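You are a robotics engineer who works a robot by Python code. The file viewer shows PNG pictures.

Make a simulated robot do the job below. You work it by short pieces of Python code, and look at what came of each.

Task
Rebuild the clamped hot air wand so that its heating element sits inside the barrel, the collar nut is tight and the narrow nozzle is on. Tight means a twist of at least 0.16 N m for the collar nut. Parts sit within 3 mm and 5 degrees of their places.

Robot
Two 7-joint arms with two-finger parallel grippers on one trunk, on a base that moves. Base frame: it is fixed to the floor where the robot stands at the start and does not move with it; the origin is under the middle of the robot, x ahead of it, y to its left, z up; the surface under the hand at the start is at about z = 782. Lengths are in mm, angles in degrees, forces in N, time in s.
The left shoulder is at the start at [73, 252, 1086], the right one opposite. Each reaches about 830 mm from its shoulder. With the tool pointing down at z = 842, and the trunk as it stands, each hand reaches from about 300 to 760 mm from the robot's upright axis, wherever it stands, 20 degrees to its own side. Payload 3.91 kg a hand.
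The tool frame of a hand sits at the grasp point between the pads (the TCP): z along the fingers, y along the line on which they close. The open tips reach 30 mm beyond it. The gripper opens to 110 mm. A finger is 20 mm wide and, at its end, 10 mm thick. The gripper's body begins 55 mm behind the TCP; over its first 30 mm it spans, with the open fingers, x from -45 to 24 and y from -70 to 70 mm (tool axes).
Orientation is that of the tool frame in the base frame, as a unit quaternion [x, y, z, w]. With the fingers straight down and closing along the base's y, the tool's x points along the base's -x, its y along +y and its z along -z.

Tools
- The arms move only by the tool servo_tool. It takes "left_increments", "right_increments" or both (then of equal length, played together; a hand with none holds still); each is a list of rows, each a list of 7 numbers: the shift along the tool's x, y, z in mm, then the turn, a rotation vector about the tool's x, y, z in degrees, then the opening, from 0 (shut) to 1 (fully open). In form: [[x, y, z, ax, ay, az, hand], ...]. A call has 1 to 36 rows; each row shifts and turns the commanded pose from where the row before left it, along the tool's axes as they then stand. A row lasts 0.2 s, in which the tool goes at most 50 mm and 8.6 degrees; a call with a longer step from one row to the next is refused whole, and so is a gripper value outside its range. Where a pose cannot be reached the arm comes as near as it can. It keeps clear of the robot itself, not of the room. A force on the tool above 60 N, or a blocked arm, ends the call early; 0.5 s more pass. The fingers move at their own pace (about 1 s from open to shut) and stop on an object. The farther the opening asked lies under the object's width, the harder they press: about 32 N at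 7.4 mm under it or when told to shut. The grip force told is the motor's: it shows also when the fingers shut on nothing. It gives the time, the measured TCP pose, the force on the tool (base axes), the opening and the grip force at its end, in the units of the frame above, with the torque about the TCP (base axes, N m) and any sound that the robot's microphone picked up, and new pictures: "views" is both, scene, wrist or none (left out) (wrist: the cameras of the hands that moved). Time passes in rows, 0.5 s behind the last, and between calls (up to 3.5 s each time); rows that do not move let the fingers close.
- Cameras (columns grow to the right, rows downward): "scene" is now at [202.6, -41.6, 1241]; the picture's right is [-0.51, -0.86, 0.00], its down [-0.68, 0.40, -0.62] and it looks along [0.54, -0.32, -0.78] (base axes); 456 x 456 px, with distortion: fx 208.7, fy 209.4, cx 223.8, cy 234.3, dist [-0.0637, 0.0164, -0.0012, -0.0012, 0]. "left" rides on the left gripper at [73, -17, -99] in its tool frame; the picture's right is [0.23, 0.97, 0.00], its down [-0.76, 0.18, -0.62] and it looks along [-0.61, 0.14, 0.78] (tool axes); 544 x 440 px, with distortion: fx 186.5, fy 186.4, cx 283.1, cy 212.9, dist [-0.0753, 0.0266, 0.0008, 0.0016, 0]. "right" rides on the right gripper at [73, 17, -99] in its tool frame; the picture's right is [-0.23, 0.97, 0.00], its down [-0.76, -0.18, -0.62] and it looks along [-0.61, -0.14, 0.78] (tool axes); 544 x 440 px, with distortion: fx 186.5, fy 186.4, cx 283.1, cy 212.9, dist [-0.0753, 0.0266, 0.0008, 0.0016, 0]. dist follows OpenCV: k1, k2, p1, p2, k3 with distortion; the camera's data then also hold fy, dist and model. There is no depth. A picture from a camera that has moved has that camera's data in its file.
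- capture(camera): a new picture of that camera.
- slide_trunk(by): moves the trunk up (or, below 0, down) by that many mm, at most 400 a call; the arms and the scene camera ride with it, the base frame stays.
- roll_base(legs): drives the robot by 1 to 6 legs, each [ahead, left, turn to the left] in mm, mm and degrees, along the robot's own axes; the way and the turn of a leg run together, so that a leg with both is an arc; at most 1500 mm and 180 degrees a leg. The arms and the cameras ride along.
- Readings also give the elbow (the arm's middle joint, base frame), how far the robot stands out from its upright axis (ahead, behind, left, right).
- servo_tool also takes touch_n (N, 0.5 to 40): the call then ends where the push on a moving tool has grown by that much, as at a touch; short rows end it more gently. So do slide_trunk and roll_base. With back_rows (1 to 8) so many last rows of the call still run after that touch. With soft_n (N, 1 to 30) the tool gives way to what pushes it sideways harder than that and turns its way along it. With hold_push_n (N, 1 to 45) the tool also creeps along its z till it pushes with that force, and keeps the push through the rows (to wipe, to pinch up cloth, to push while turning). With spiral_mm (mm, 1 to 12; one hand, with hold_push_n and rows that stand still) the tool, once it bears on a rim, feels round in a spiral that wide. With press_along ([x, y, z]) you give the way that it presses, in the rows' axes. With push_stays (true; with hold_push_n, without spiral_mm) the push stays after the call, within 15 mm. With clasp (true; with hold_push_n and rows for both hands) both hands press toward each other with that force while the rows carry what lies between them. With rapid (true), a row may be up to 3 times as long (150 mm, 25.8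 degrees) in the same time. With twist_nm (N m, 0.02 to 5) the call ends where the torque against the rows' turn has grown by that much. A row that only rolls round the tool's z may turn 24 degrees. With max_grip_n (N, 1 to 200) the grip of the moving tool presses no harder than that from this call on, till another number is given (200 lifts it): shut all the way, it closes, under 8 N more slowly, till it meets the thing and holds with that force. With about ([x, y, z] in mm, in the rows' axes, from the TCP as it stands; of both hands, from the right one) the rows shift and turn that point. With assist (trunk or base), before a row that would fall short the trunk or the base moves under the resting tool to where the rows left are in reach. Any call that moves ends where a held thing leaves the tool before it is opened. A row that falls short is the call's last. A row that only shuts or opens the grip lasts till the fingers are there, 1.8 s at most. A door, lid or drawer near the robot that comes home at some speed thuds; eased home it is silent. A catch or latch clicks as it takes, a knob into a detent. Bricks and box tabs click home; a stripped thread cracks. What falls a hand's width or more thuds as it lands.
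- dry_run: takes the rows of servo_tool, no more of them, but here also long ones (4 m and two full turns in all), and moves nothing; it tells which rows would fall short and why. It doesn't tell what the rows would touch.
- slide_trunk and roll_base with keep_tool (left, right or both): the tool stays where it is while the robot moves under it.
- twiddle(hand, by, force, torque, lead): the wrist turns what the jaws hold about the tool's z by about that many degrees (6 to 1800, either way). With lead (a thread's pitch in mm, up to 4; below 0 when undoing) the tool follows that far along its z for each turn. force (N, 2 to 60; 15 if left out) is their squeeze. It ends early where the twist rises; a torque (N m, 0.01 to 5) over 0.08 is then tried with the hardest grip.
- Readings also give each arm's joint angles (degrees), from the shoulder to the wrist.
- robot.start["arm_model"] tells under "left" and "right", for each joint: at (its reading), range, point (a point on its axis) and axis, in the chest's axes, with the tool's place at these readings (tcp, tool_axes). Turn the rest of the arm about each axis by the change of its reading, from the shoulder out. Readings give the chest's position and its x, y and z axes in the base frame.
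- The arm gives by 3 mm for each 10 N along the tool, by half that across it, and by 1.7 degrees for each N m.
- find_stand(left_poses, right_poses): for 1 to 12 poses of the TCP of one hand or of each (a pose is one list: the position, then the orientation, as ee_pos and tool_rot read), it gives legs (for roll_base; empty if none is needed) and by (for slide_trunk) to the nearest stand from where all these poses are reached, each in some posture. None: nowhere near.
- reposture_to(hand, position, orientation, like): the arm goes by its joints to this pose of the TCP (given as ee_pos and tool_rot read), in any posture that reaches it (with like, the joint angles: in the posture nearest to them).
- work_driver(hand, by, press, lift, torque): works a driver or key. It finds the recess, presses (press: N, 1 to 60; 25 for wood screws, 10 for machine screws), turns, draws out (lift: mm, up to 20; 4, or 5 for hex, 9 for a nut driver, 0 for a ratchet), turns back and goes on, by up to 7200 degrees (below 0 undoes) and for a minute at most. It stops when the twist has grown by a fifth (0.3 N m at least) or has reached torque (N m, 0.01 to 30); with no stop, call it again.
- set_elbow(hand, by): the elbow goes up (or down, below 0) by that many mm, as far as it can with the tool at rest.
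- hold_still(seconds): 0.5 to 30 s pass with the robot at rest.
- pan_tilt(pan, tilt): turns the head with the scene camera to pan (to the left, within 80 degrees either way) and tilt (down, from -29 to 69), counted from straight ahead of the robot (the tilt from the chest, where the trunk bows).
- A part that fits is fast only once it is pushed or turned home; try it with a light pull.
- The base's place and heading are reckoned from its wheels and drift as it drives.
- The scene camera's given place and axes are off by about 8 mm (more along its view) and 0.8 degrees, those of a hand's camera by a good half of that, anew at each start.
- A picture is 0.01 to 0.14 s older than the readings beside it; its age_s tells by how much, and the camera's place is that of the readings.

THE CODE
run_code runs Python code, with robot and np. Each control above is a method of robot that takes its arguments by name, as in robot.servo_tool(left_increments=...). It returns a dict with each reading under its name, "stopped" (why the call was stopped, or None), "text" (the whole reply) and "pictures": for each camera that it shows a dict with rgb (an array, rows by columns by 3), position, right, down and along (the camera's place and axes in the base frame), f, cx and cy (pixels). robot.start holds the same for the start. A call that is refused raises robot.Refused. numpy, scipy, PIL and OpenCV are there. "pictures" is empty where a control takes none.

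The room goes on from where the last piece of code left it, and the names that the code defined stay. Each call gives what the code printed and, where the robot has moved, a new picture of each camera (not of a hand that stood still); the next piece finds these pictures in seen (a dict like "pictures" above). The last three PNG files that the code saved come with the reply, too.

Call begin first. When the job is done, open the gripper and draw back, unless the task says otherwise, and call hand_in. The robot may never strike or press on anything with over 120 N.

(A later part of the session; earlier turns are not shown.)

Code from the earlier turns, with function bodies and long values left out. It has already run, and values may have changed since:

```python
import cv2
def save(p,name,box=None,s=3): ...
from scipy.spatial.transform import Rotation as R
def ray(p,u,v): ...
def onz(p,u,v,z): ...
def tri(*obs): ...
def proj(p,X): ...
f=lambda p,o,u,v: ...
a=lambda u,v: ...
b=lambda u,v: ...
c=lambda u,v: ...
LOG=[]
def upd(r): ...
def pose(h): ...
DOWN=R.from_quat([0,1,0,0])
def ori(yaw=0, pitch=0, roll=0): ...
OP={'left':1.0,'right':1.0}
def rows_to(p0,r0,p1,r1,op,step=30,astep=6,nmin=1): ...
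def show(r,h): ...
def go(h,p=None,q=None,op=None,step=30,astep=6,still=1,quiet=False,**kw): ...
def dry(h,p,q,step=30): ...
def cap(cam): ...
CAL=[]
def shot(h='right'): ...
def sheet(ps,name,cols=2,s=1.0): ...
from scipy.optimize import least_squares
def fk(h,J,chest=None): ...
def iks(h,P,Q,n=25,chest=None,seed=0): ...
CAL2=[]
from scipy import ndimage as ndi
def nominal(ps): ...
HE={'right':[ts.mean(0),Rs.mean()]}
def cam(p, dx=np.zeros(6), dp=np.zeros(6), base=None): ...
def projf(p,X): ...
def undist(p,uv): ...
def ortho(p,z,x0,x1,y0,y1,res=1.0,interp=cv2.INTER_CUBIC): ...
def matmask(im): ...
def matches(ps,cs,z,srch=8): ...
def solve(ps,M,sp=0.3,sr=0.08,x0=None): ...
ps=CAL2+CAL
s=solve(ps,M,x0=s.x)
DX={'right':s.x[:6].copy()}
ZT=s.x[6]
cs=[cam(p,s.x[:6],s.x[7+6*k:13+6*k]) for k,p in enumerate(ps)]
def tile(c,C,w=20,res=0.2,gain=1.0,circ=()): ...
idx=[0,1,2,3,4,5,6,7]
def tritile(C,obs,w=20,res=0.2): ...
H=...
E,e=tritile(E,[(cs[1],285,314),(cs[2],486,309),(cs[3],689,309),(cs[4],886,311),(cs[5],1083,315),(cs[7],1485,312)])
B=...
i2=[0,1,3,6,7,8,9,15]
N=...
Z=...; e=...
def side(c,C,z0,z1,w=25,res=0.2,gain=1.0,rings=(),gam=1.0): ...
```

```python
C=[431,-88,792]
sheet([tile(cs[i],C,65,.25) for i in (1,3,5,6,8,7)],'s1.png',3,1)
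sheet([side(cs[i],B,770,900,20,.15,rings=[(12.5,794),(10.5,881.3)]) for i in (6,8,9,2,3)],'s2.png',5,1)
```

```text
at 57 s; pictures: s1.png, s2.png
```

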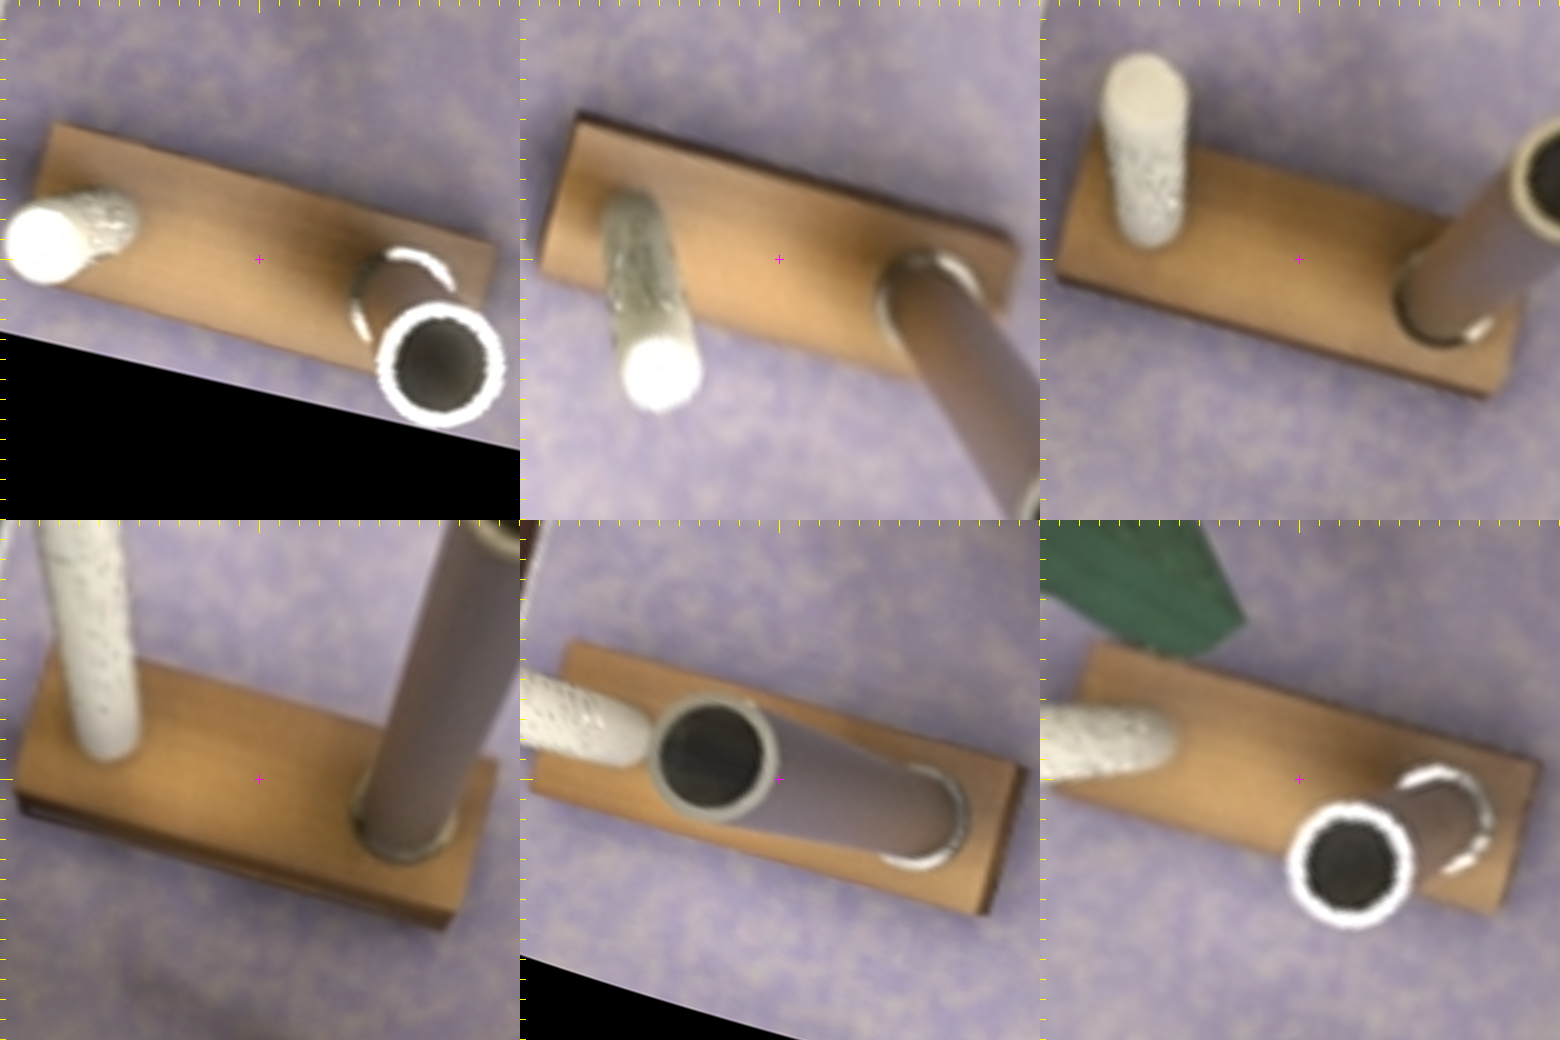

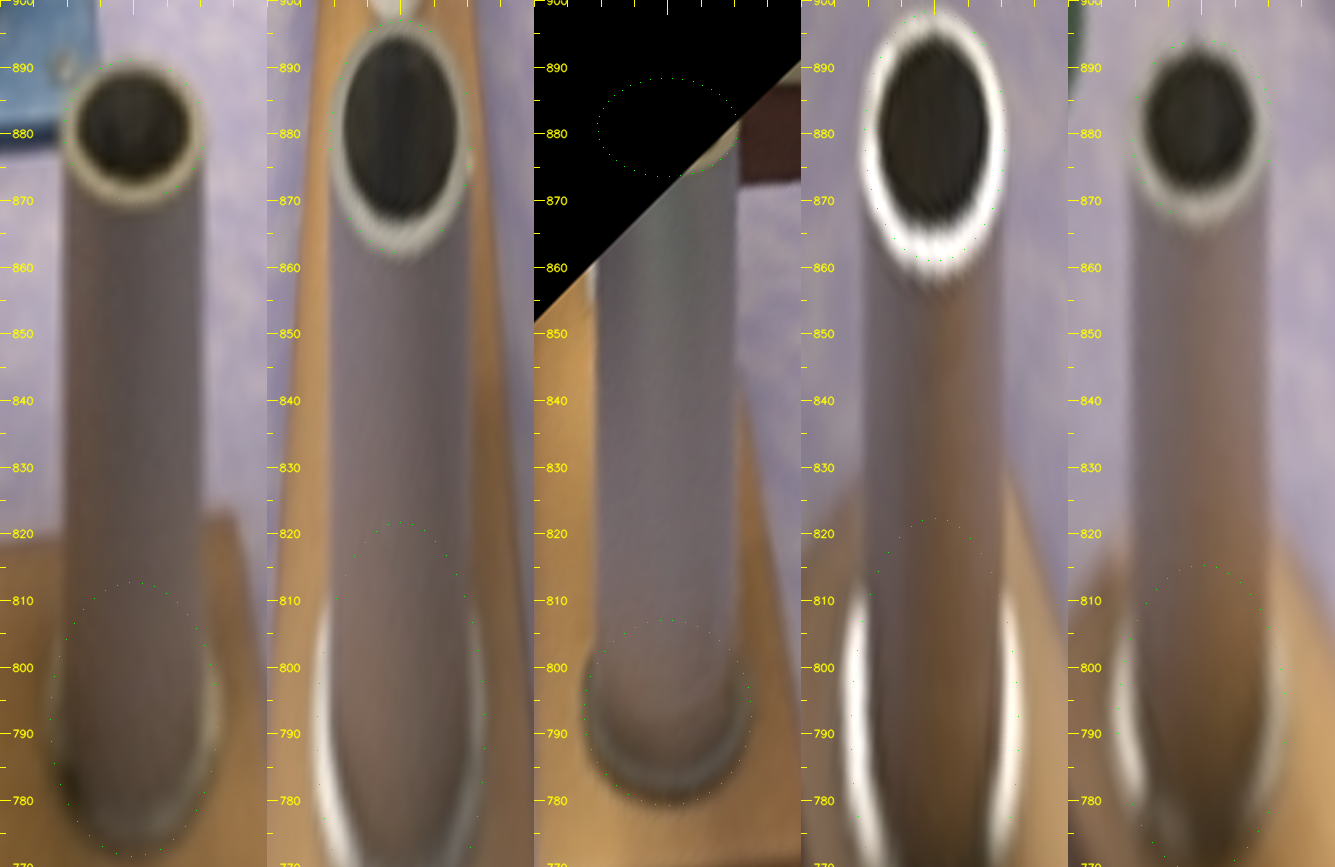

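```python
go('right',[420,-330,1050],ori())
for P_,o in [([556,15,930],(-90,-45,0)),([520,30,1000],(-90,0,0))]:
    print(P_,o)
    for m,J,e in iks('left',np.array(P_),ori(*o),12)[:5]: print('    ',round(m),J.round(),e.round())
    dry('left',P_,ori(*o))
```

```text
right t 58.6 pos [ 420.8 -332.  1048.7] rpy [-0.12 -0.23  0.23] F [-0.1, -0.6, 0.0] T [-0.05, 0.01, 0.02] op 109.9 gf 0.0 J [124.4, 62.4, -116.4, 112.8, -83.9, 79.8, -132.7] STOP: None
[556, 15, 930] (-90, -45, 0)
     44 [ 81.  21. -84.  66. -69.  52. 119.] [ 324.  343. 1124.]
     41 [ 70.  18. -62.  66.  92. -64. -59.] [ 304.  328. 1075.]
     38 [ 65.  15. -51.  66.  84. -70. -59.] [ 295.  314. 1054.]
     0 [ 111.    7. -147.   66. -161.  -37. -107.] [ 356.  276. 1262.]
left hand would fall short: row 8, 9, 10, 11, 12, 13 (row 8: joint 7 at its end (1 is at the shoulder); short by 6.0 mm and 1.0 degrees; another posture of the arm reaches the last pose; with assist the robot looks for a place from which the rows are in reach)
[520, 30, 1000] (-90, 0, 0)
     31 [101.  12. -95.  74.  90. -84. -27.] [ 355.  289. 1224.]
     19 [ 105.   11. -102.   75.  -85.   79.  153.] [ 356.  286. 1244.]
left hand would fall short: row 8, 9, 10, 11, 12 (row 8: joint 7 at its end (1 is at the shoulder); short by 8.0 mm and 2.0 degrees; another posture of the arm reaches the last pose; with assist the robot looks for a place from which the rows are in reach)
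at 59 s; pictures: scene, right
```

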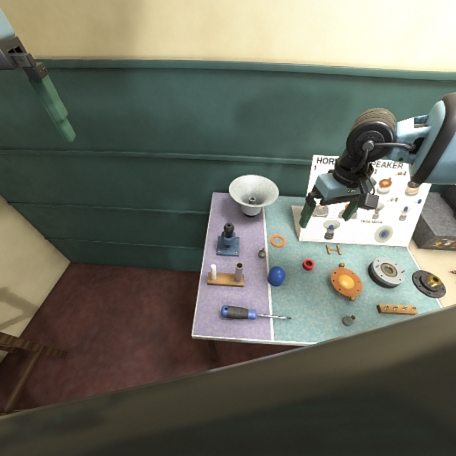

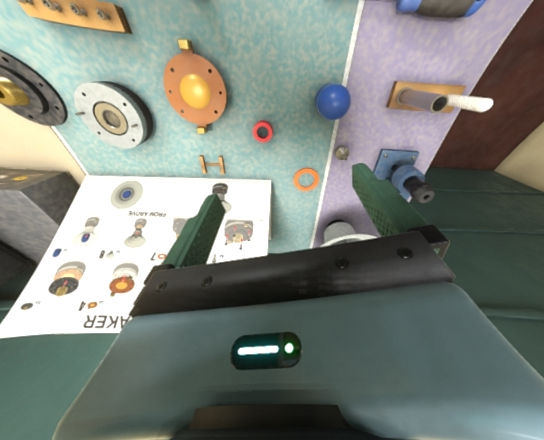

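```python
go('left',[480,200,1130],ori())
r=upd(robot.reposture_to(hand='left',position=[480,200,1130],orientation=list(ori(-90,-15).as_quat()),like=[110,35,-90,95,95,-85,-40]));show(r,'left')
CALL=[]
for pos,o in [([500,-60,1020],(-90,0,0)),([480,-150,1000],(-60,0,0)),([470,-100,990],(-110,10,0)),([520,-20,990],(-90,-20,0)),([556,20,940],(-90,-45,0))]:
    go('left',pos,ori(*o)); p=shot('left');CALL.append(p)
sheet([p['rgb'][:280] for p in CALL],'s1.png',2,1.4)
```

```text
left t 60.3 pos [ 480.2  200.7 1130.7] rpy [0.   0.23 0.  ] F [-0.2, -1.0, -0.7] T [0.0, -0.02, 0.0] op 110.2 gf 0.0 J [116.0, 40.0, -93.6, 97.4, -79.5, 93.6, -122.5] STOP: None
left t 66.2 pos [ 480.2  200.2 1130. ] rpy [ 8.000e-02 -1.471e+01 -9.001e+01] F [1.2, 1.0, -0.2] T [0.0, -0.01, 0.0] op 110.2 gf 0.1 J [106.4, 46.2, -81.2, 98.9, 102.8, -88.7, -36.2] STOP: None
left t 68.8 pos [ 499.6  -59.3 1020.8] rpy [ -0.32  -0.16 -90.  ] F [0.0, 0.1, 0.0] T [-0.02, 0.02, 0.02] op 110.2 gf 0.1 J [101.7, -1.8, -93.1, 65.5, 90.4, -86.7, -22.7] STOP: None
left t 71.1 pos [ 481.4 -146.9 1000.7] rpy [  0.17  -0.3  -61.18] F [1.1, -0.6, -0.8] T [0.0, -0.03, 0.01] op 110.2 gf 0.0 J [99.2, -17.6, -94.0, 48.9, 89.0, -85.2, 5.6] STOP: None
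left t 73.7 pos [471.  -98.6 990.1] rpy [  -0.     10.22 -110.13] F [-1.1, 0.1, -0.9] T [-0.01, -0.01, 0.01] op 110.2 gf 0.1 J [101.1, -12.5, -99.1, 60.6, 86.4, -89.6, -36.6] STOP: None
left t 76.2 pos [519.  -19.4 988.5] rpy [-1.000e-02 -2.003e+01 -8.992e+01] F [0.9, -0.8, -0.5] T [-0.05, -0.01, -0.03] op 110.2 gf 0.0 J [93.5, 14.0, -87.6, 76.2, 90.7, -70.2, -29.6] STOP: None
left t 78.3 pos [557.6  19.1 940.6] rpy [ -0.09 -44.87 -89.79] F [0.3, 0.4, 0.4] T [0.01, 0.02, 0.01] op 110.2 gf 0.0 J [78.3, 21.3, -75.7, 67.3, 104.2, -56.9, -58.4] STOP: None
at 79 s; pictures: scene, left, s1.png
```

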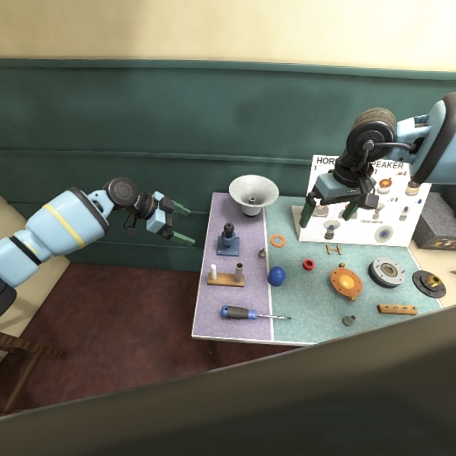

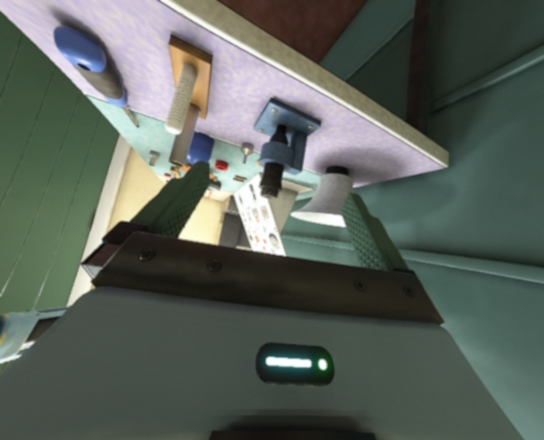

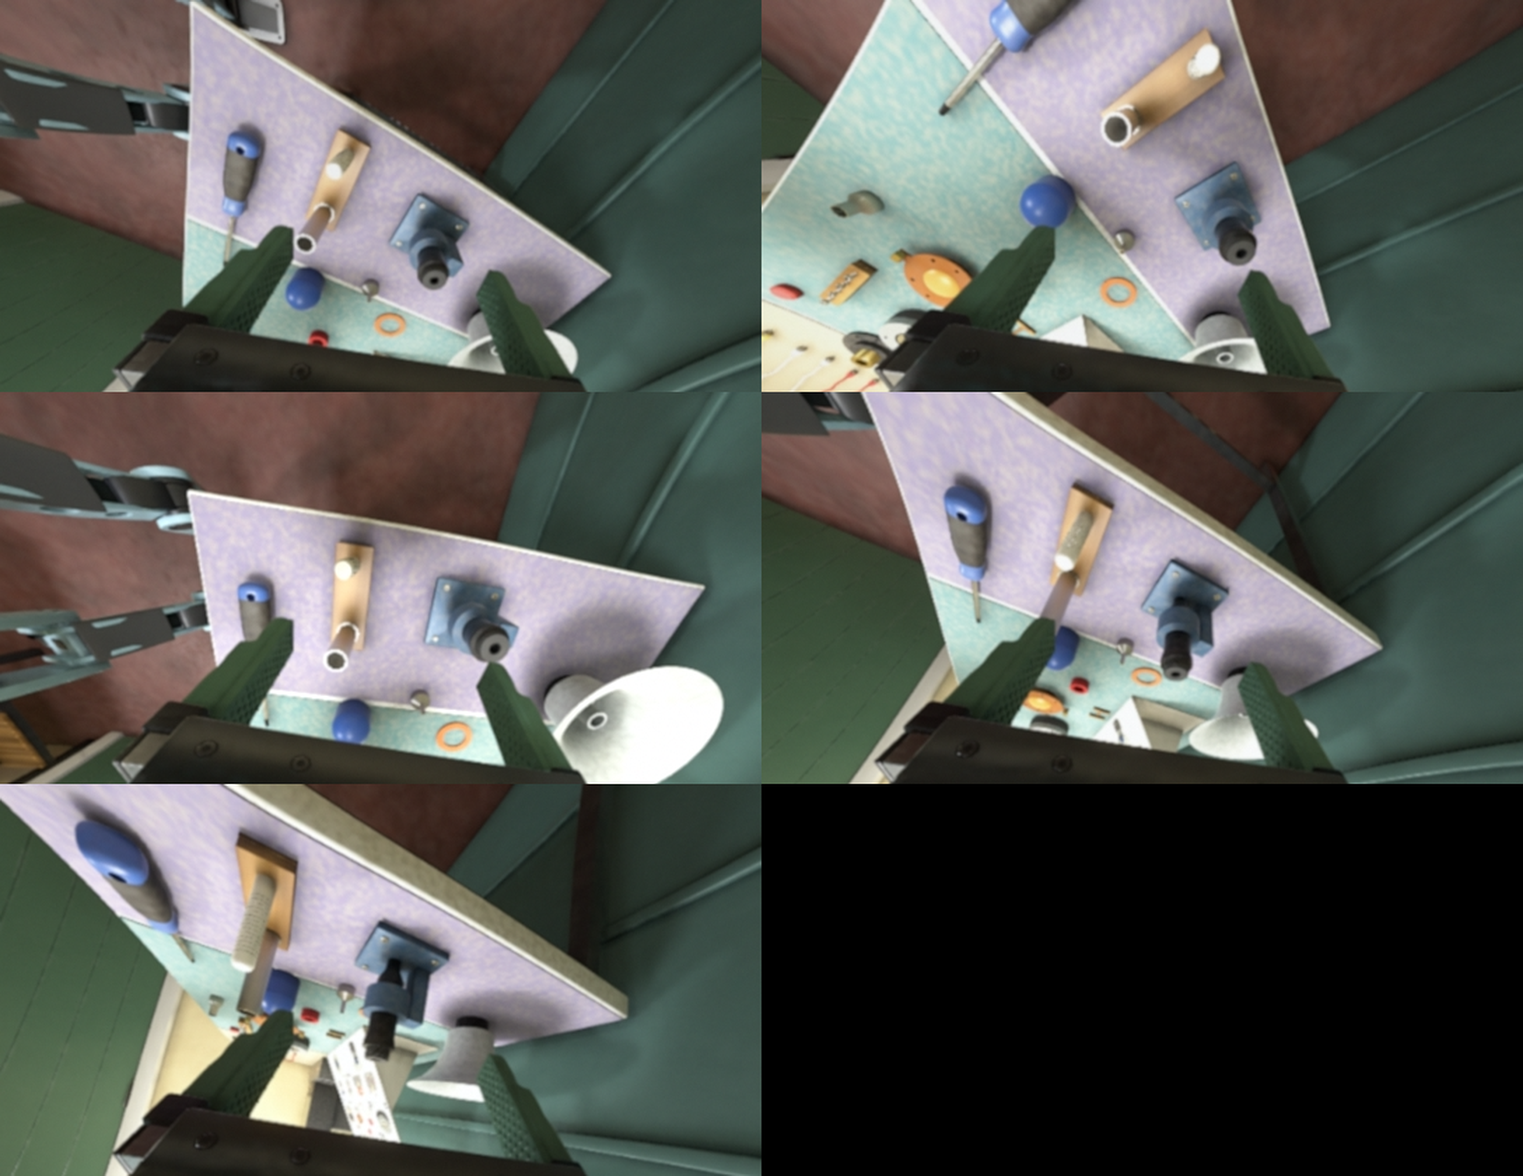

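```python
def feat(p):
    im,uv=ortho(p,ZT,200,760,-560,20)
    g=im[...,0].astype(np.float32)
    g=cv2.GaussianBlur(g,(0,0),1.0)-cv2.GaussianBlur(g,(0,0),4)
    m=matmask(im)&(uv[...,0]>3)&(uv[...,0]<540)&(uv[...,1]>3)&(uv[...,1]<235)
    return g,m,uv
num=0;den=0
for c in cs:
    g,m,uv=feat(c);m=ndi.minimum_filter(m,11)
    gu=np.gradient(uv[...,0]);gv=np.gradient(uv[...,1]);w=np.clip(np.abs(gu[0]*gv[1]-gu[1]*gv[0]),0,1.5)**2*m
    num=num+g*w;den=den+w
REF=(num/np.maximum(den,1e-6)).astype(np.float32);REFM=ndi.minimum_filter(den>0.02,29)
def refmatch(c,srch=8,th=0.6):
    g,m,uv=feat(c);ok=ndi.minimum_filter(m,27)&REFM;h=13;out=[]
    for a_ in range(30,530,12):
        for b_ in range(30,550,12):
            if not ok[a_,b_]: continue
            c_=cv2.matchTemplate(REF[a_-h-srch:a_+h+1+srch,b_-h-srch:b_+h+1+srch],g[a_-h:a_+h+1,b_-h:b_+h+1],cv2.TM_CCOEFF_NORMED);k=np.unravel_index(c_.argmax(),c_.shape)
            if c_[k]<th or min(k)==0 or max(k)==2*srch: continue
            sub=lambda l,m,r:0.5*(l-r)/(l-2*m+r)
            out.append((*uv[a_,b_],200+a_+k[0]-srch+sub(*c_[k[0]-1:k[0]+2,k[1]]),-560+b_+k[1]-srch+sub(*c_[k[0],k[1]-1:k[1]+2]),ZT))
    return np.array(out).reshape(-1,5)
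rob=lambda e:np.sign(e)*np.sqrt(np.log1p((e/0.6)**2))*0.6
x=np.zeros(6+6*len(CALL))
for srch in (12,5,4):
    Ms=[refmatch(cam(p,x[:6],x[6+6*k:12+6*k]),srch) for k,p in enumerate(CALL)]
    def f(x):
        e=[rob((projf(cam(p,x[:6],x[6+6*k:12+6*k]),m[:,2:])[0]-m[:,:2]).ravel()/0.5) for k,(p,m) in enumerate(zip(CALL,Ms))]
        return np.r_[np.concatenate(e),x[:3]/5,x[3:6]/.6,(x[6:].reshape(-1,6)/[.5,.5,.5,.1,.1,.1]).ravel()]
    s=least_squares(f,x);x=s.x;print([len(m) for m in Ms],x[:6].round(2),np.median(np.abs(s.fun)))
print(x[6:].reshape(-1,6).round(2))
DX['left']=x[:6].copy()
cl=[cam(p,x[:6],x[6+6*k:12+6*k]) for k,p in enumerate(CALL)]
def loc(p,h,verbose=True,extra=()):
    d=np.zeros(6)
    m=refmatch(cam(p,DX[h]),6)
    def f(d):
        c=cam(p,DX[h],d)
        return np.r_[rob((projf(c,m[:,2:])[0]-m[:,:2]).ravel()/0.5),d/[.6,.6,.6,.1,.1,.1]]
    if len(m)>5: d=least_squares(f,d).x
    if verbose: print('loc',h,len(m),d.round(2))
    c=cam(p,DX[h],d);c['dp']=d;return c
sheet([side(cl[4],H,780,930,35,.2,gam=.6),side(cl[3],H,780,930,35,.2,gam=.6),side(cl[4],E,780,930),side(cl[4],B,780,930),side(cl[4],Z,780,930)],'s1.png',5,1)
sheet([tile(c,H,gain=2,circ=(4,11)) for c in cl]+[tile(c,E,circ=(7,)) for c in cl]+[tile(c,B,circ=(8,10.5)) for c in cl],'s2.png',5)
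```

```text
[53, 224, 2, 88, 23] [ 2.14 -1.57 -0.62 -0.05  0.15 -0.24] 0.10667487885599311
[52, 218, 4, 92, 26] [ 2.29 -1.66 -0.67 -0.04  0.16 -0.22] 0.11131999003225831
[53, 219, 3, 92, 26] [ 2.26 -1.78 -0.66 -0.05  0.16 -0.24] 0.1101770217470626
[[ 0.24 -0.25  0.15 -0.08 -0.04  0.07]
 [-0.21 -0.45 -0.28 -0.04  0.08 -0.02]
 [ 0.2   0.17 -0.01  0.04 -0.04  0.02]
 [ 0.12  0.23  0.16 -0.02 -0.05 -0.03]
 [-0.07  0.1  -0.17  0.05 -0.01 -0.02]]
at 79 s; pictures: s1.png, s2.png
```

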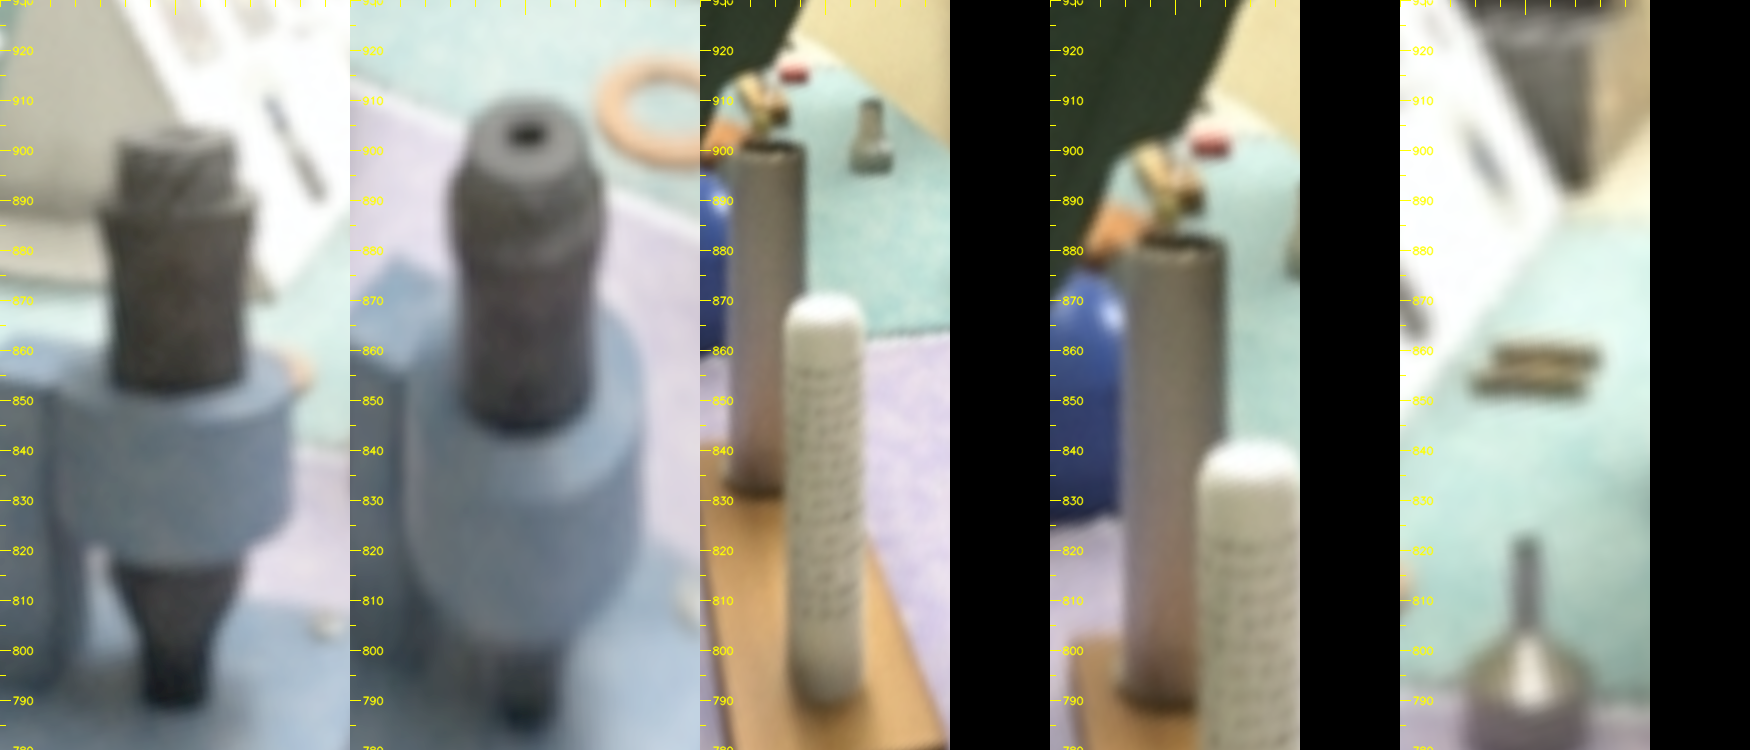

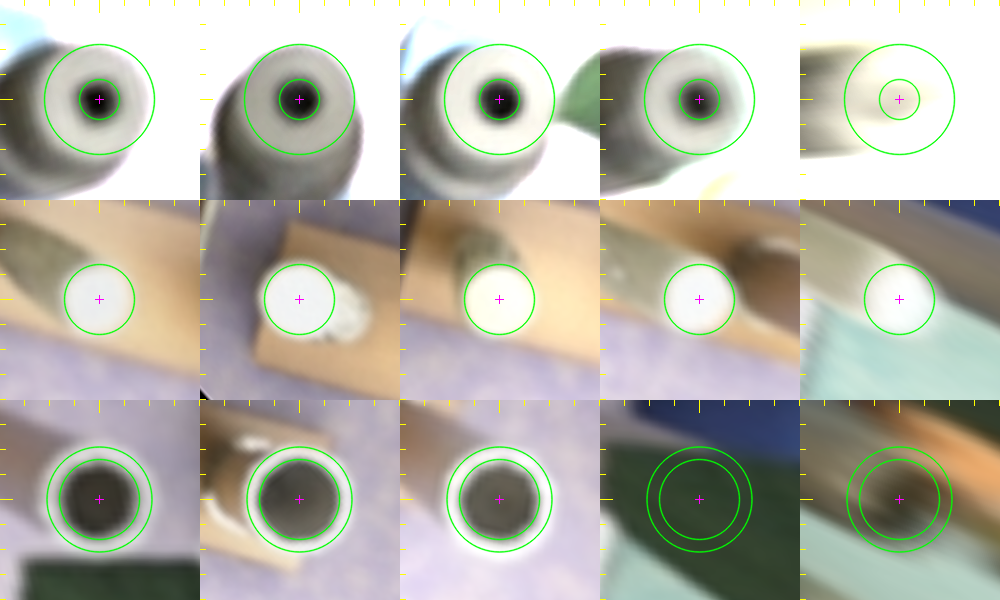

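```python
go('left',[565,95,945],ori(-90,-45))
allts,allRs=nominal(CAL2+CAL);HE['right']=[allts.mean(0),allRs.mean()];print(HE['right'][0])
allts,allRs=nominal(CALL);HE['left']=[allts.mean(0),allRs.mean()];print(HE['left'][0])
def tcp_from_cam(p,h,dp=np.zeros(6)):
    M=R.from_rotvec(np.radians(dp[3:]))*R.from_matrix(np.array([p['right'],p['down'],p['along']]).T)
    Q=M*HE[h][1].inv();return p['position']+dp[:3]-Q.apply(HE[h][0]),Q
def rpy(q): return (q*DOWN.inv()).as_euler('xyz',degrees=True).round(2)
def look(h='right',wait=True):
    if wait: upd(robot.hold_still(seconds=0.5))
    p=cap(h);c=loc(p,h,False)
    P1,Q1=tcp_from_cam(p,h,c['dp']);P2,Q2=pose(h)
    c['P']=0.7*P1+0.3*P2;c['Q']=R.concatenate([Q1,Q2]).mean([.7,.3])
    print(h,'vis',P1.round(2),rpy(Q1),'read',P2,rpy(Q2),'dp',c['dp'].round(2))
    return c
def rel(h,d=(0,0,0),rv=(0,0,0),op=None,step=10,astep=4,still=1,quiet=False,**kw):
    p0,r0=pose(h)
    return go(h,p0+np.array(d,float),R.from_rotvec(np.radians(rv))*r0,op,step,astep,still,quiet,**kw)
def fine(h,P_,Q_,n=2,tol=0.4,atol=0.15):
    for k in range(n+1):
        c=look(h);d=np.array(P_)-c['P'];rv=np.degrees((Q_*c['Q'].inv()).as_rotvec())
        if k==n or (np.abs(d).max()<tol and np.abs(rv).max()<atol): break
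        rel(h,d,rv,quiet=True)
    return c
go('right',[441,-100,1000],ori(),op=0.42)
go('right',[E[0],E[1],915],ori())
c=fine('right',[E[0],E[1],915],ori())
cL=look('left')
sheet([tile(c,E,circ=(7.5,)),side(cL,E,780,950,30,.25)],'s1.png',2)
```

```text
left t 79.9 pos [564.9  96.5 945.2] rpy [ -0.23 -45.15 -90.08] F [-0.1, 0.2, 0.1] T [0.0, -0.02, 0.0] op 110.2 gf 0.0 J [77.8, 29.3, -72.9, 68.0, 108.9, -61.9, -66.0] STOP: None
[ 73.07539536  16.41081378 -98.19535723]
[ 72.42557028 -16.60232984 -98.67073886]
right t 82.0 pos [439.5 -98.8 999.4] rpy [-0.    0.23 -0.34] F [-0.8, -0.5, 0.5] T [0.02, 0.01, 0.0] op 46.1 gf 0.1 J [114.4, 25.4, -112.6, 102.6, -83.1, 70.8, -105.8] STOP: None
right t 83.4 pos [443.6 -51.5 911.5] rpy [-0.11 -0.11  0.23] F [0.3, 0.0, -0.2] T [-0.01, 0.01, -0.03] op 46.1 gf 0.0 J [105.2, 15.1, -116.1, 92.7, -89.1, 64.6, -103.3] STOP: None
right vis [444.58 -50.61 913.44] [-0.2  -0.02  0.26] read [443.7 -51.4 911.7] [-0.11 -0.11  0.23] dp [-0.01 -0.48  0.05 -0.04  0.04  0.01]
right vis [441.35 -50.52 916.26] [-0.22  0.03 -0.3 ] read [440.8 -50.3 915.6] [-0.23 -0.   -0.34] dp [ 0.23 -0.94 -0.26 -0.03  0.02  0.03]
right vis [440.98 -50.96 914.97] [ 0.23 -0.12  0.23] read [441.  -51.5 915.9] [ 0.34 -0.    0.11] dp [ 0.13 -0.74  0.08 -0.09  0.   -0.01]
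left vis [566.14  95.17 944.42] [ -0.24 -45.2  -90.12] read [564.7  95.5 945.5] [ -0.23 -45.15 -90.08] dp [0. 0. 0. 0. 0. 0.]
at 86 s; pictures: scene, right, left, s1.png
```

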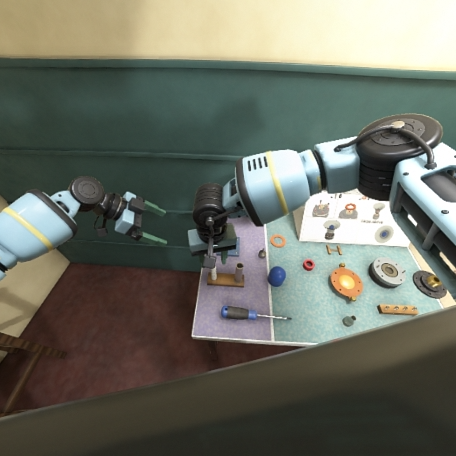

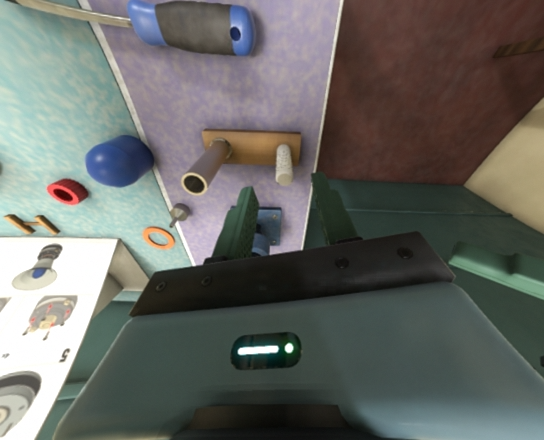

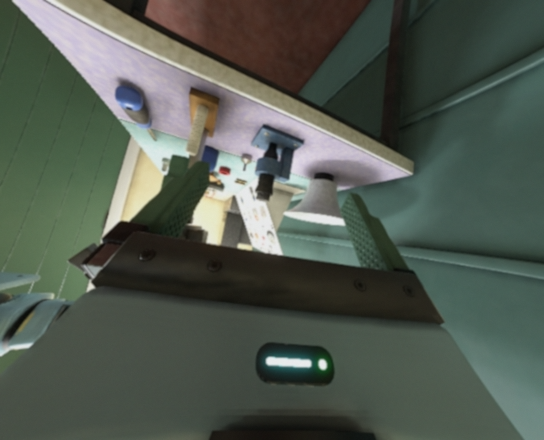

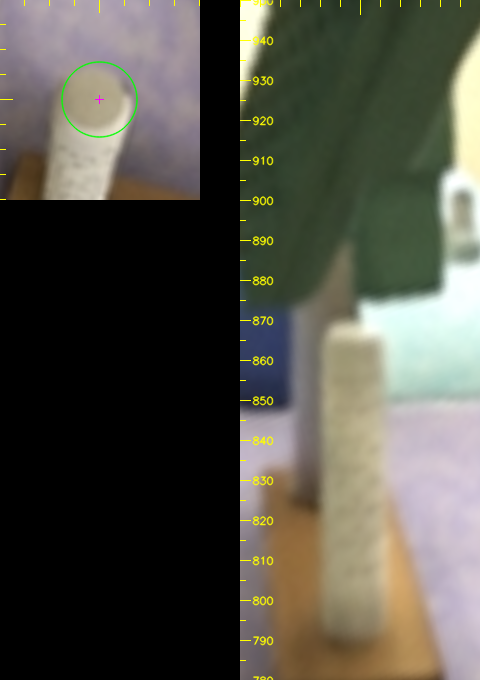

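```python
rel('right',[0.3,0,-50],step=10,touch_n=6)
c=look('right')
d=np.array([E[0],E[1],865])-c['P'];print(d)
if np.abs(d[:2]).max()>0.6: rel('right',[d[0],d[1],0]); c=look('right')
sheet([tile(c,E,30,circ=(7.5,))],'s1.png',1,1.5)
```

```text
right t 88.8 pos [440.6 -54.3 865.8] rpy [ 0.34 -0.    0.11] F [1.1, -0.6, -0.5] T [0.01, 0.0, 0.02] op 46.1 gf 0.1 J [100.2, 14.5, -118.2, 90.0, -93.3, 60.8, -103.1] STOP: None
right vis [440.57 -53.43 866.77] [ 0.29 -0.1   0.23] read [440.5 -54.1 866. ] [ 0.34 -0.    0.11] dp [ 0.17 -0.42  0.53 -0.1  -0.04  0.  ]
[ 0.84906402  2.34419705 -1.54196658]
right t 89.9 pos [441.2 -51.1 864.6] rpy [ 0.34 -0.    0.11] F [0.1, 0.4, 0.5] T [0.0, -0.02, 0.02] op 46.1 gf 0.1 J [100.0, 14.1, -118.0, 89.5, -93.2, 60.9, -103.2] STOP: None
right vis [441.69 -50.1  864.66] [ 0.35 -0.04  0.17] read [441.2 -51.2 864.5] [ 0.34 -0.    0.11] dp [0. 0. 0. 0. 0. 0.]
at 90 s; pictures: scene, right, s1.png
```

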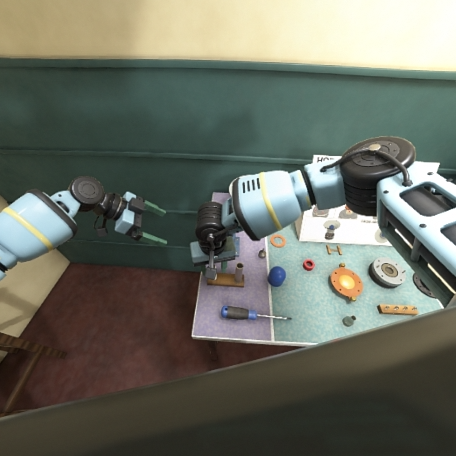

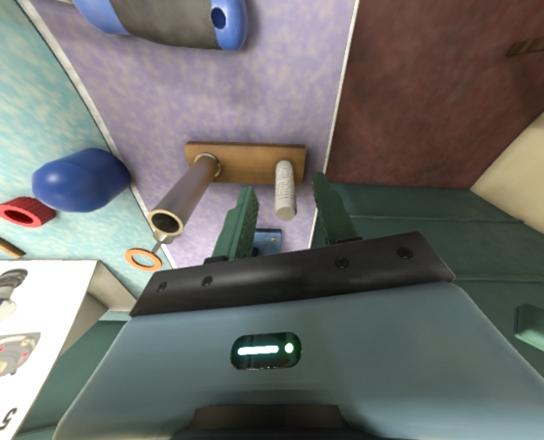

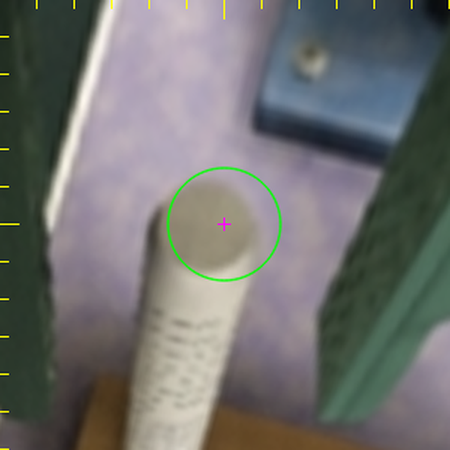

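```python
def refmatch(c,srch=8,th=0.65):
    g,m,uv=feat(c);m=(uv[...,0]>3)&(uv[...,0]<540)&(uv[...,1]>3)&(uv[...,1]<235)
    ok=ndi.minimum_filter(m,27)&REFM;h=13;out=[]
    for a_ in range(30,530,10):
        for b_ in range(30,550,10):
            if not ok[a_,b_]: continue
            c_=cv2.matchTemplate(REF[a_-h-srch:a_+h+1+srch,b_-h-srch:b_+h+1+srch],g[a_-h:a_+h+1,b_-h:b_+h+1],cv2.TM_CCOEFF_NORMED);k=np.unravel_index(c_.argmax(),c_.shape)
            if c_[k]<th or min(k)==0 or max(k)==2*srch: continue
            sub=lambda l,m,r:0.5*(l-r)/(l-2*m+r)
            out.append((*uv[a_,b_],200+a_+k[0]-srch+sub(*c_[k[0]-1:k[0]+2,k[1]]),-560+b_+k[1]-srch+sub(*c_[k[0],k[1]-1:k[1]+2]),ZT))
    return np.array(out).reshape(-1,5)
c=loc(LOG[-1][1],'right');print(tcp_from_cam(LOG[-1][1],'right',c['dp'])[0])
t1=tile(c,E,30,circ=(7.5,))
def grip(h,op,n=None,still=3,**kw):
    OP[h]=op
    if n is not None: kw['max_grip_n']=n
    r=upd(robot.servo_tool(**{h+'_increments':[[0,0,0,0,0,0,op]]*(1+still)},**kw));show(r,h);return r
grip('right',0.2,20)
grip('right',0.0,20)
c=look('right');cG=c
sheet([t1,tile(c,E,30,circ=(7.5,))],'s1.png',2,1.5)
```

```text
loc right 22 [ 0.21 -0.9   0.59 -0.13 -0.01  0.  ]
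[441.92233073 -51.23476906 865.29856003]
right t 92.4 pos [441.2 -51.3 864.5] rpy [ 0.34 -0.    0.11] F [0.4, 0.6, -0.4] T [0.01, -0.01, 0.01] op 22.1 gf 0.0 J [100.0, 14.1, -118.1, 89.5, -93.2, 60.9, -103.2] STOP: None
right t 93.8 pos [441.2 -51.3 864.5] rpy [ 0.34 -0.12  0.23] F [-0.3, -0.2, 0.6] T [0.02, -0.02, -0.03] op 15.1 gf 18.7 J [100.0, 14.1, -118.0, 89.5, -93.2, 60.8, -103.2] STOP: None
right vis [441.93 -51.3  865.19] [ 0.23 -0.06  0.17] read [441.2 -51.3 864.5] [ 0.34 -0.12  0.23] dp [ 0.2  -0.9   0.57 -0.14 -0.02  0.  ]
at 94 s; pictures: scene, right, s1.png
```

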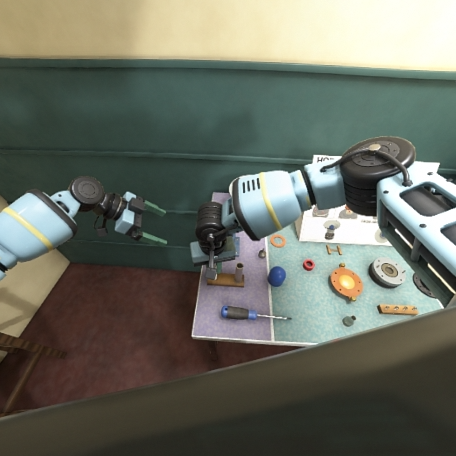

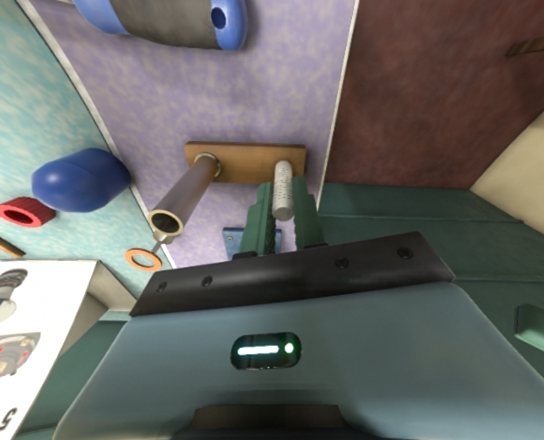

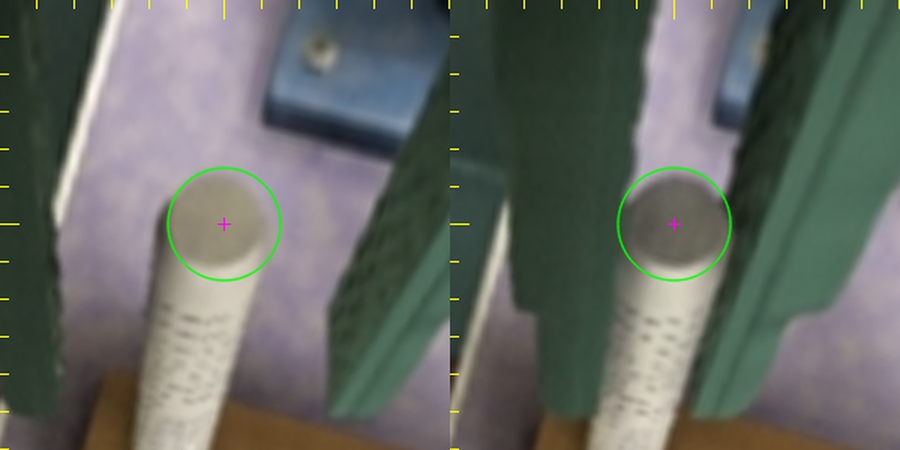

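```python
rel('right',[0,0,8],step=2,touch_n=8,still=2)
c1=look('right')
rel('right',[0,0,22],step=5,touch_n=8,still=2)
c=look('right');cL=look('left')
sheet([side(cL,E,780,910,30,.2),side(c1,E,770,900,30,.2),side(c,E,780,910,30,.2)],'s1.png',3,1.2)
```

```text
right t 95.9 pos [442.2 -51.8 873.2] rpy [ 0.34 -0.12  0.23] F [-0.4, 0.2, -1.1] T [-0.03, -0.01, 0.01] op 15.1 gf 18.8 J [100.9, 14.4, -117.5, 90.4, -92.7, 61.6, -103.1] STOP: None
right vis [441.97 -51.89 874.55] [ 0.35 -0.17  0.23] read [442.3 -51.8 873.2] [ 0.46 -0.12  0.23] dp [ 0.35 -0.06 -0.17 -0.   -0.03  0.02]
right t 98.0 pos [441.8 -51.8 896.7] rpy [ 0.23 -0.12  0.23] F [-0.2, -0.2, -0.2] T [0.01, -0.04, 0.01] op 15.1 gf 19.0 J [103.1, 15.3, -116.3, 92.4, -91.3, 63.4, -102.8] STOP: None
right vis [442.3  -51.41 896.48] [ 0.3  -0.06  0.18] read [441.8 -51.7 896.6] [ 0.23 -0.12  0.23] dp [-0.83 -0.34  0.57 -0.13  0.08 -0.09]
left vis [565.29  95.33 944.74] [ -0.28 -45.25 -90.21] read [564.7  95.5 945.5] [ -0.23 -45.15 -90.08] dp [-0.6   0.21  0.23 -0.05  0.03 -0.12]
at 99 s; pictures: scene, right, s1.png
```

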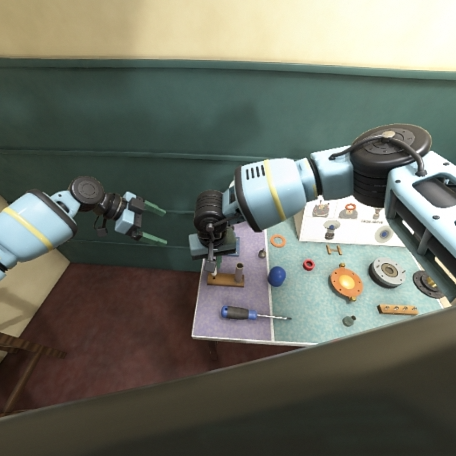

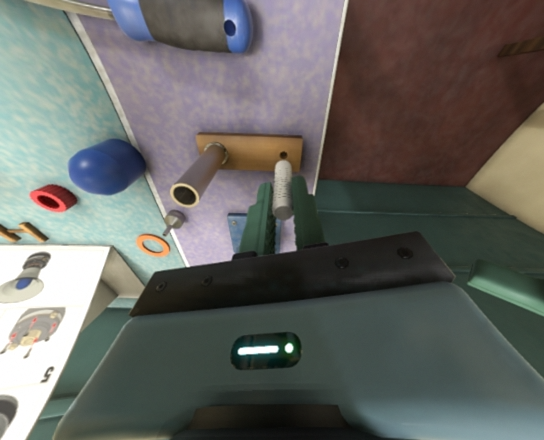

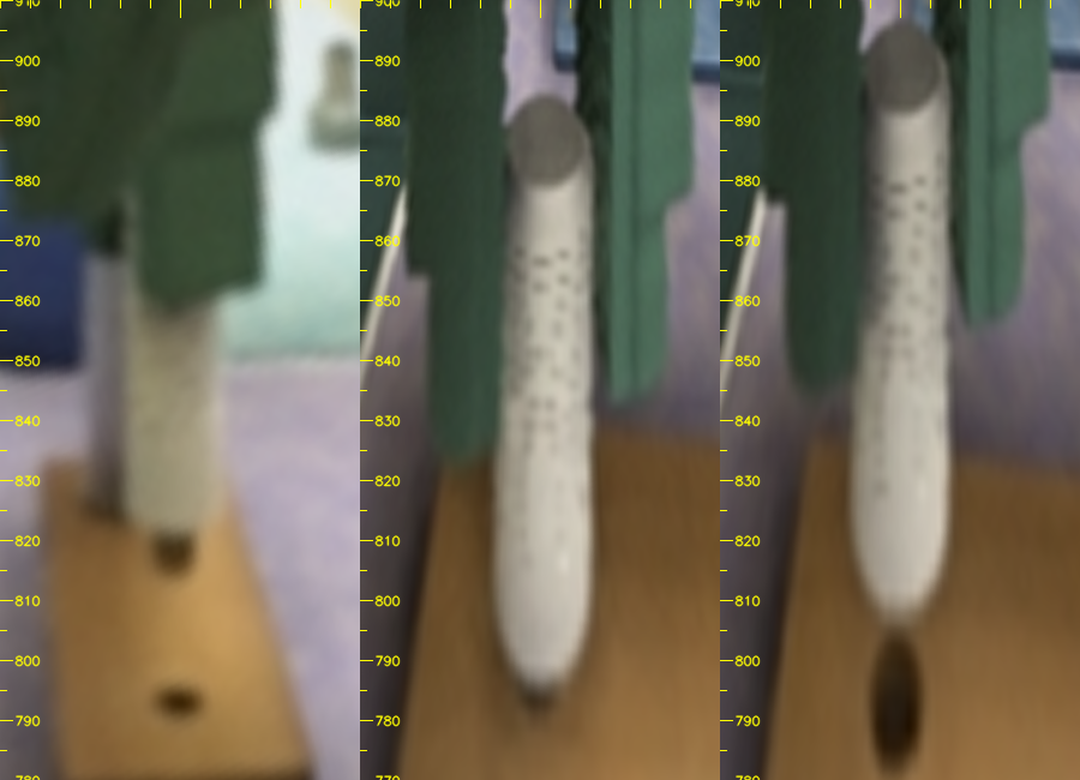

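```python
go('right',[442,-52,1020],ori(),step=20)
go('right',[H[0],H[1],1020],ori(),step=20)
go('right',[H[0],H[1],995],ori(),step=8)
go('left',[560,25,925],ori(-90,-45),step=20)
c=fine('right',[H[0],H[1],992],ori(),n=1)
cL=look('left')
sheet([side(cL,H,880,1000,25,.15,gam=.7),side(c,H,880,1000,25,.15,gam=.7),tile(c,H,25,.15,gain=1.6,circ=(4,))],'s1.png',3,1.1)
```

```text
right t 101.0 pos [ 443.4  -50.9 1019.3] rpy [0.   0.46 0.23] F [1.2, 0.4, -0.2] T [0.0, -0.02, -0.02] op 15.1 gf 18.8 J [114.5, 18.7, -109.0, 98.0, -80.7, 73.6, -104.2] STOP: None
right t 102.9 pos [ 555.6 -124.4 1018.9] rpy [ 0.   -0.46 -0.11] F [0.3, -0.6, -1.1] T [0.0, 0.01, 0.0] op 15.1 gf 18.5 J [111.0, 20.3, -108.7, 74.4, -78.6, 76.7, -128.3] STOP: None
right t 104.0 pos [ 554.1 -121.8  995.8] rpy [ 0.11  0.11 -0.11] F [0.2, 0.8, 0.0] T [0.0, 0.03, -0.01] op 15.1 gf 18.8 J [108.5, 19.3, -109.2, 72.9, -79.5, 75.1, -128.6] STOP: None
left t 105.4 pos [560.4  25.2 925.1] rpy [  0.54 -44.97 -90.66] F [0.3, 0.1, 0.6] T [0.01, 0.03, 0.03] op 110.2 gf 0.0 J [77.3, 20.7, -75.9, 64.6, 105.1, -56.8, -62.2] STOP: None
right vis [ 555.64 -121.33  995.93] [ 0.08  0.1  -0.17] read [ 554.  -121.9  996.2] [ 0.11  0.11 -0.11] dp [-0.41  0.06  0.38  0.01  0.08 -0.01]
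right vis [ 555.99 -121.79  990.88] [-0.04  0.08 -0.17] read [ 556.6 -121.   991.8] [ 0.11  0.11 -0.11] dp [-0.2  -1.3   0.97 -0.09  0.04  0.  ]
left vis [560.2   25.3  924.06] [  0.55 -44.9  -90.73] read [560.3  25.3 925. ] [  0.54 -44.97 -90.66] dp [ 0.3  -0.15  0.52 -0.09 -0.06  0.04]
at 107 s; pictures: scene, right, left, s1.png
```

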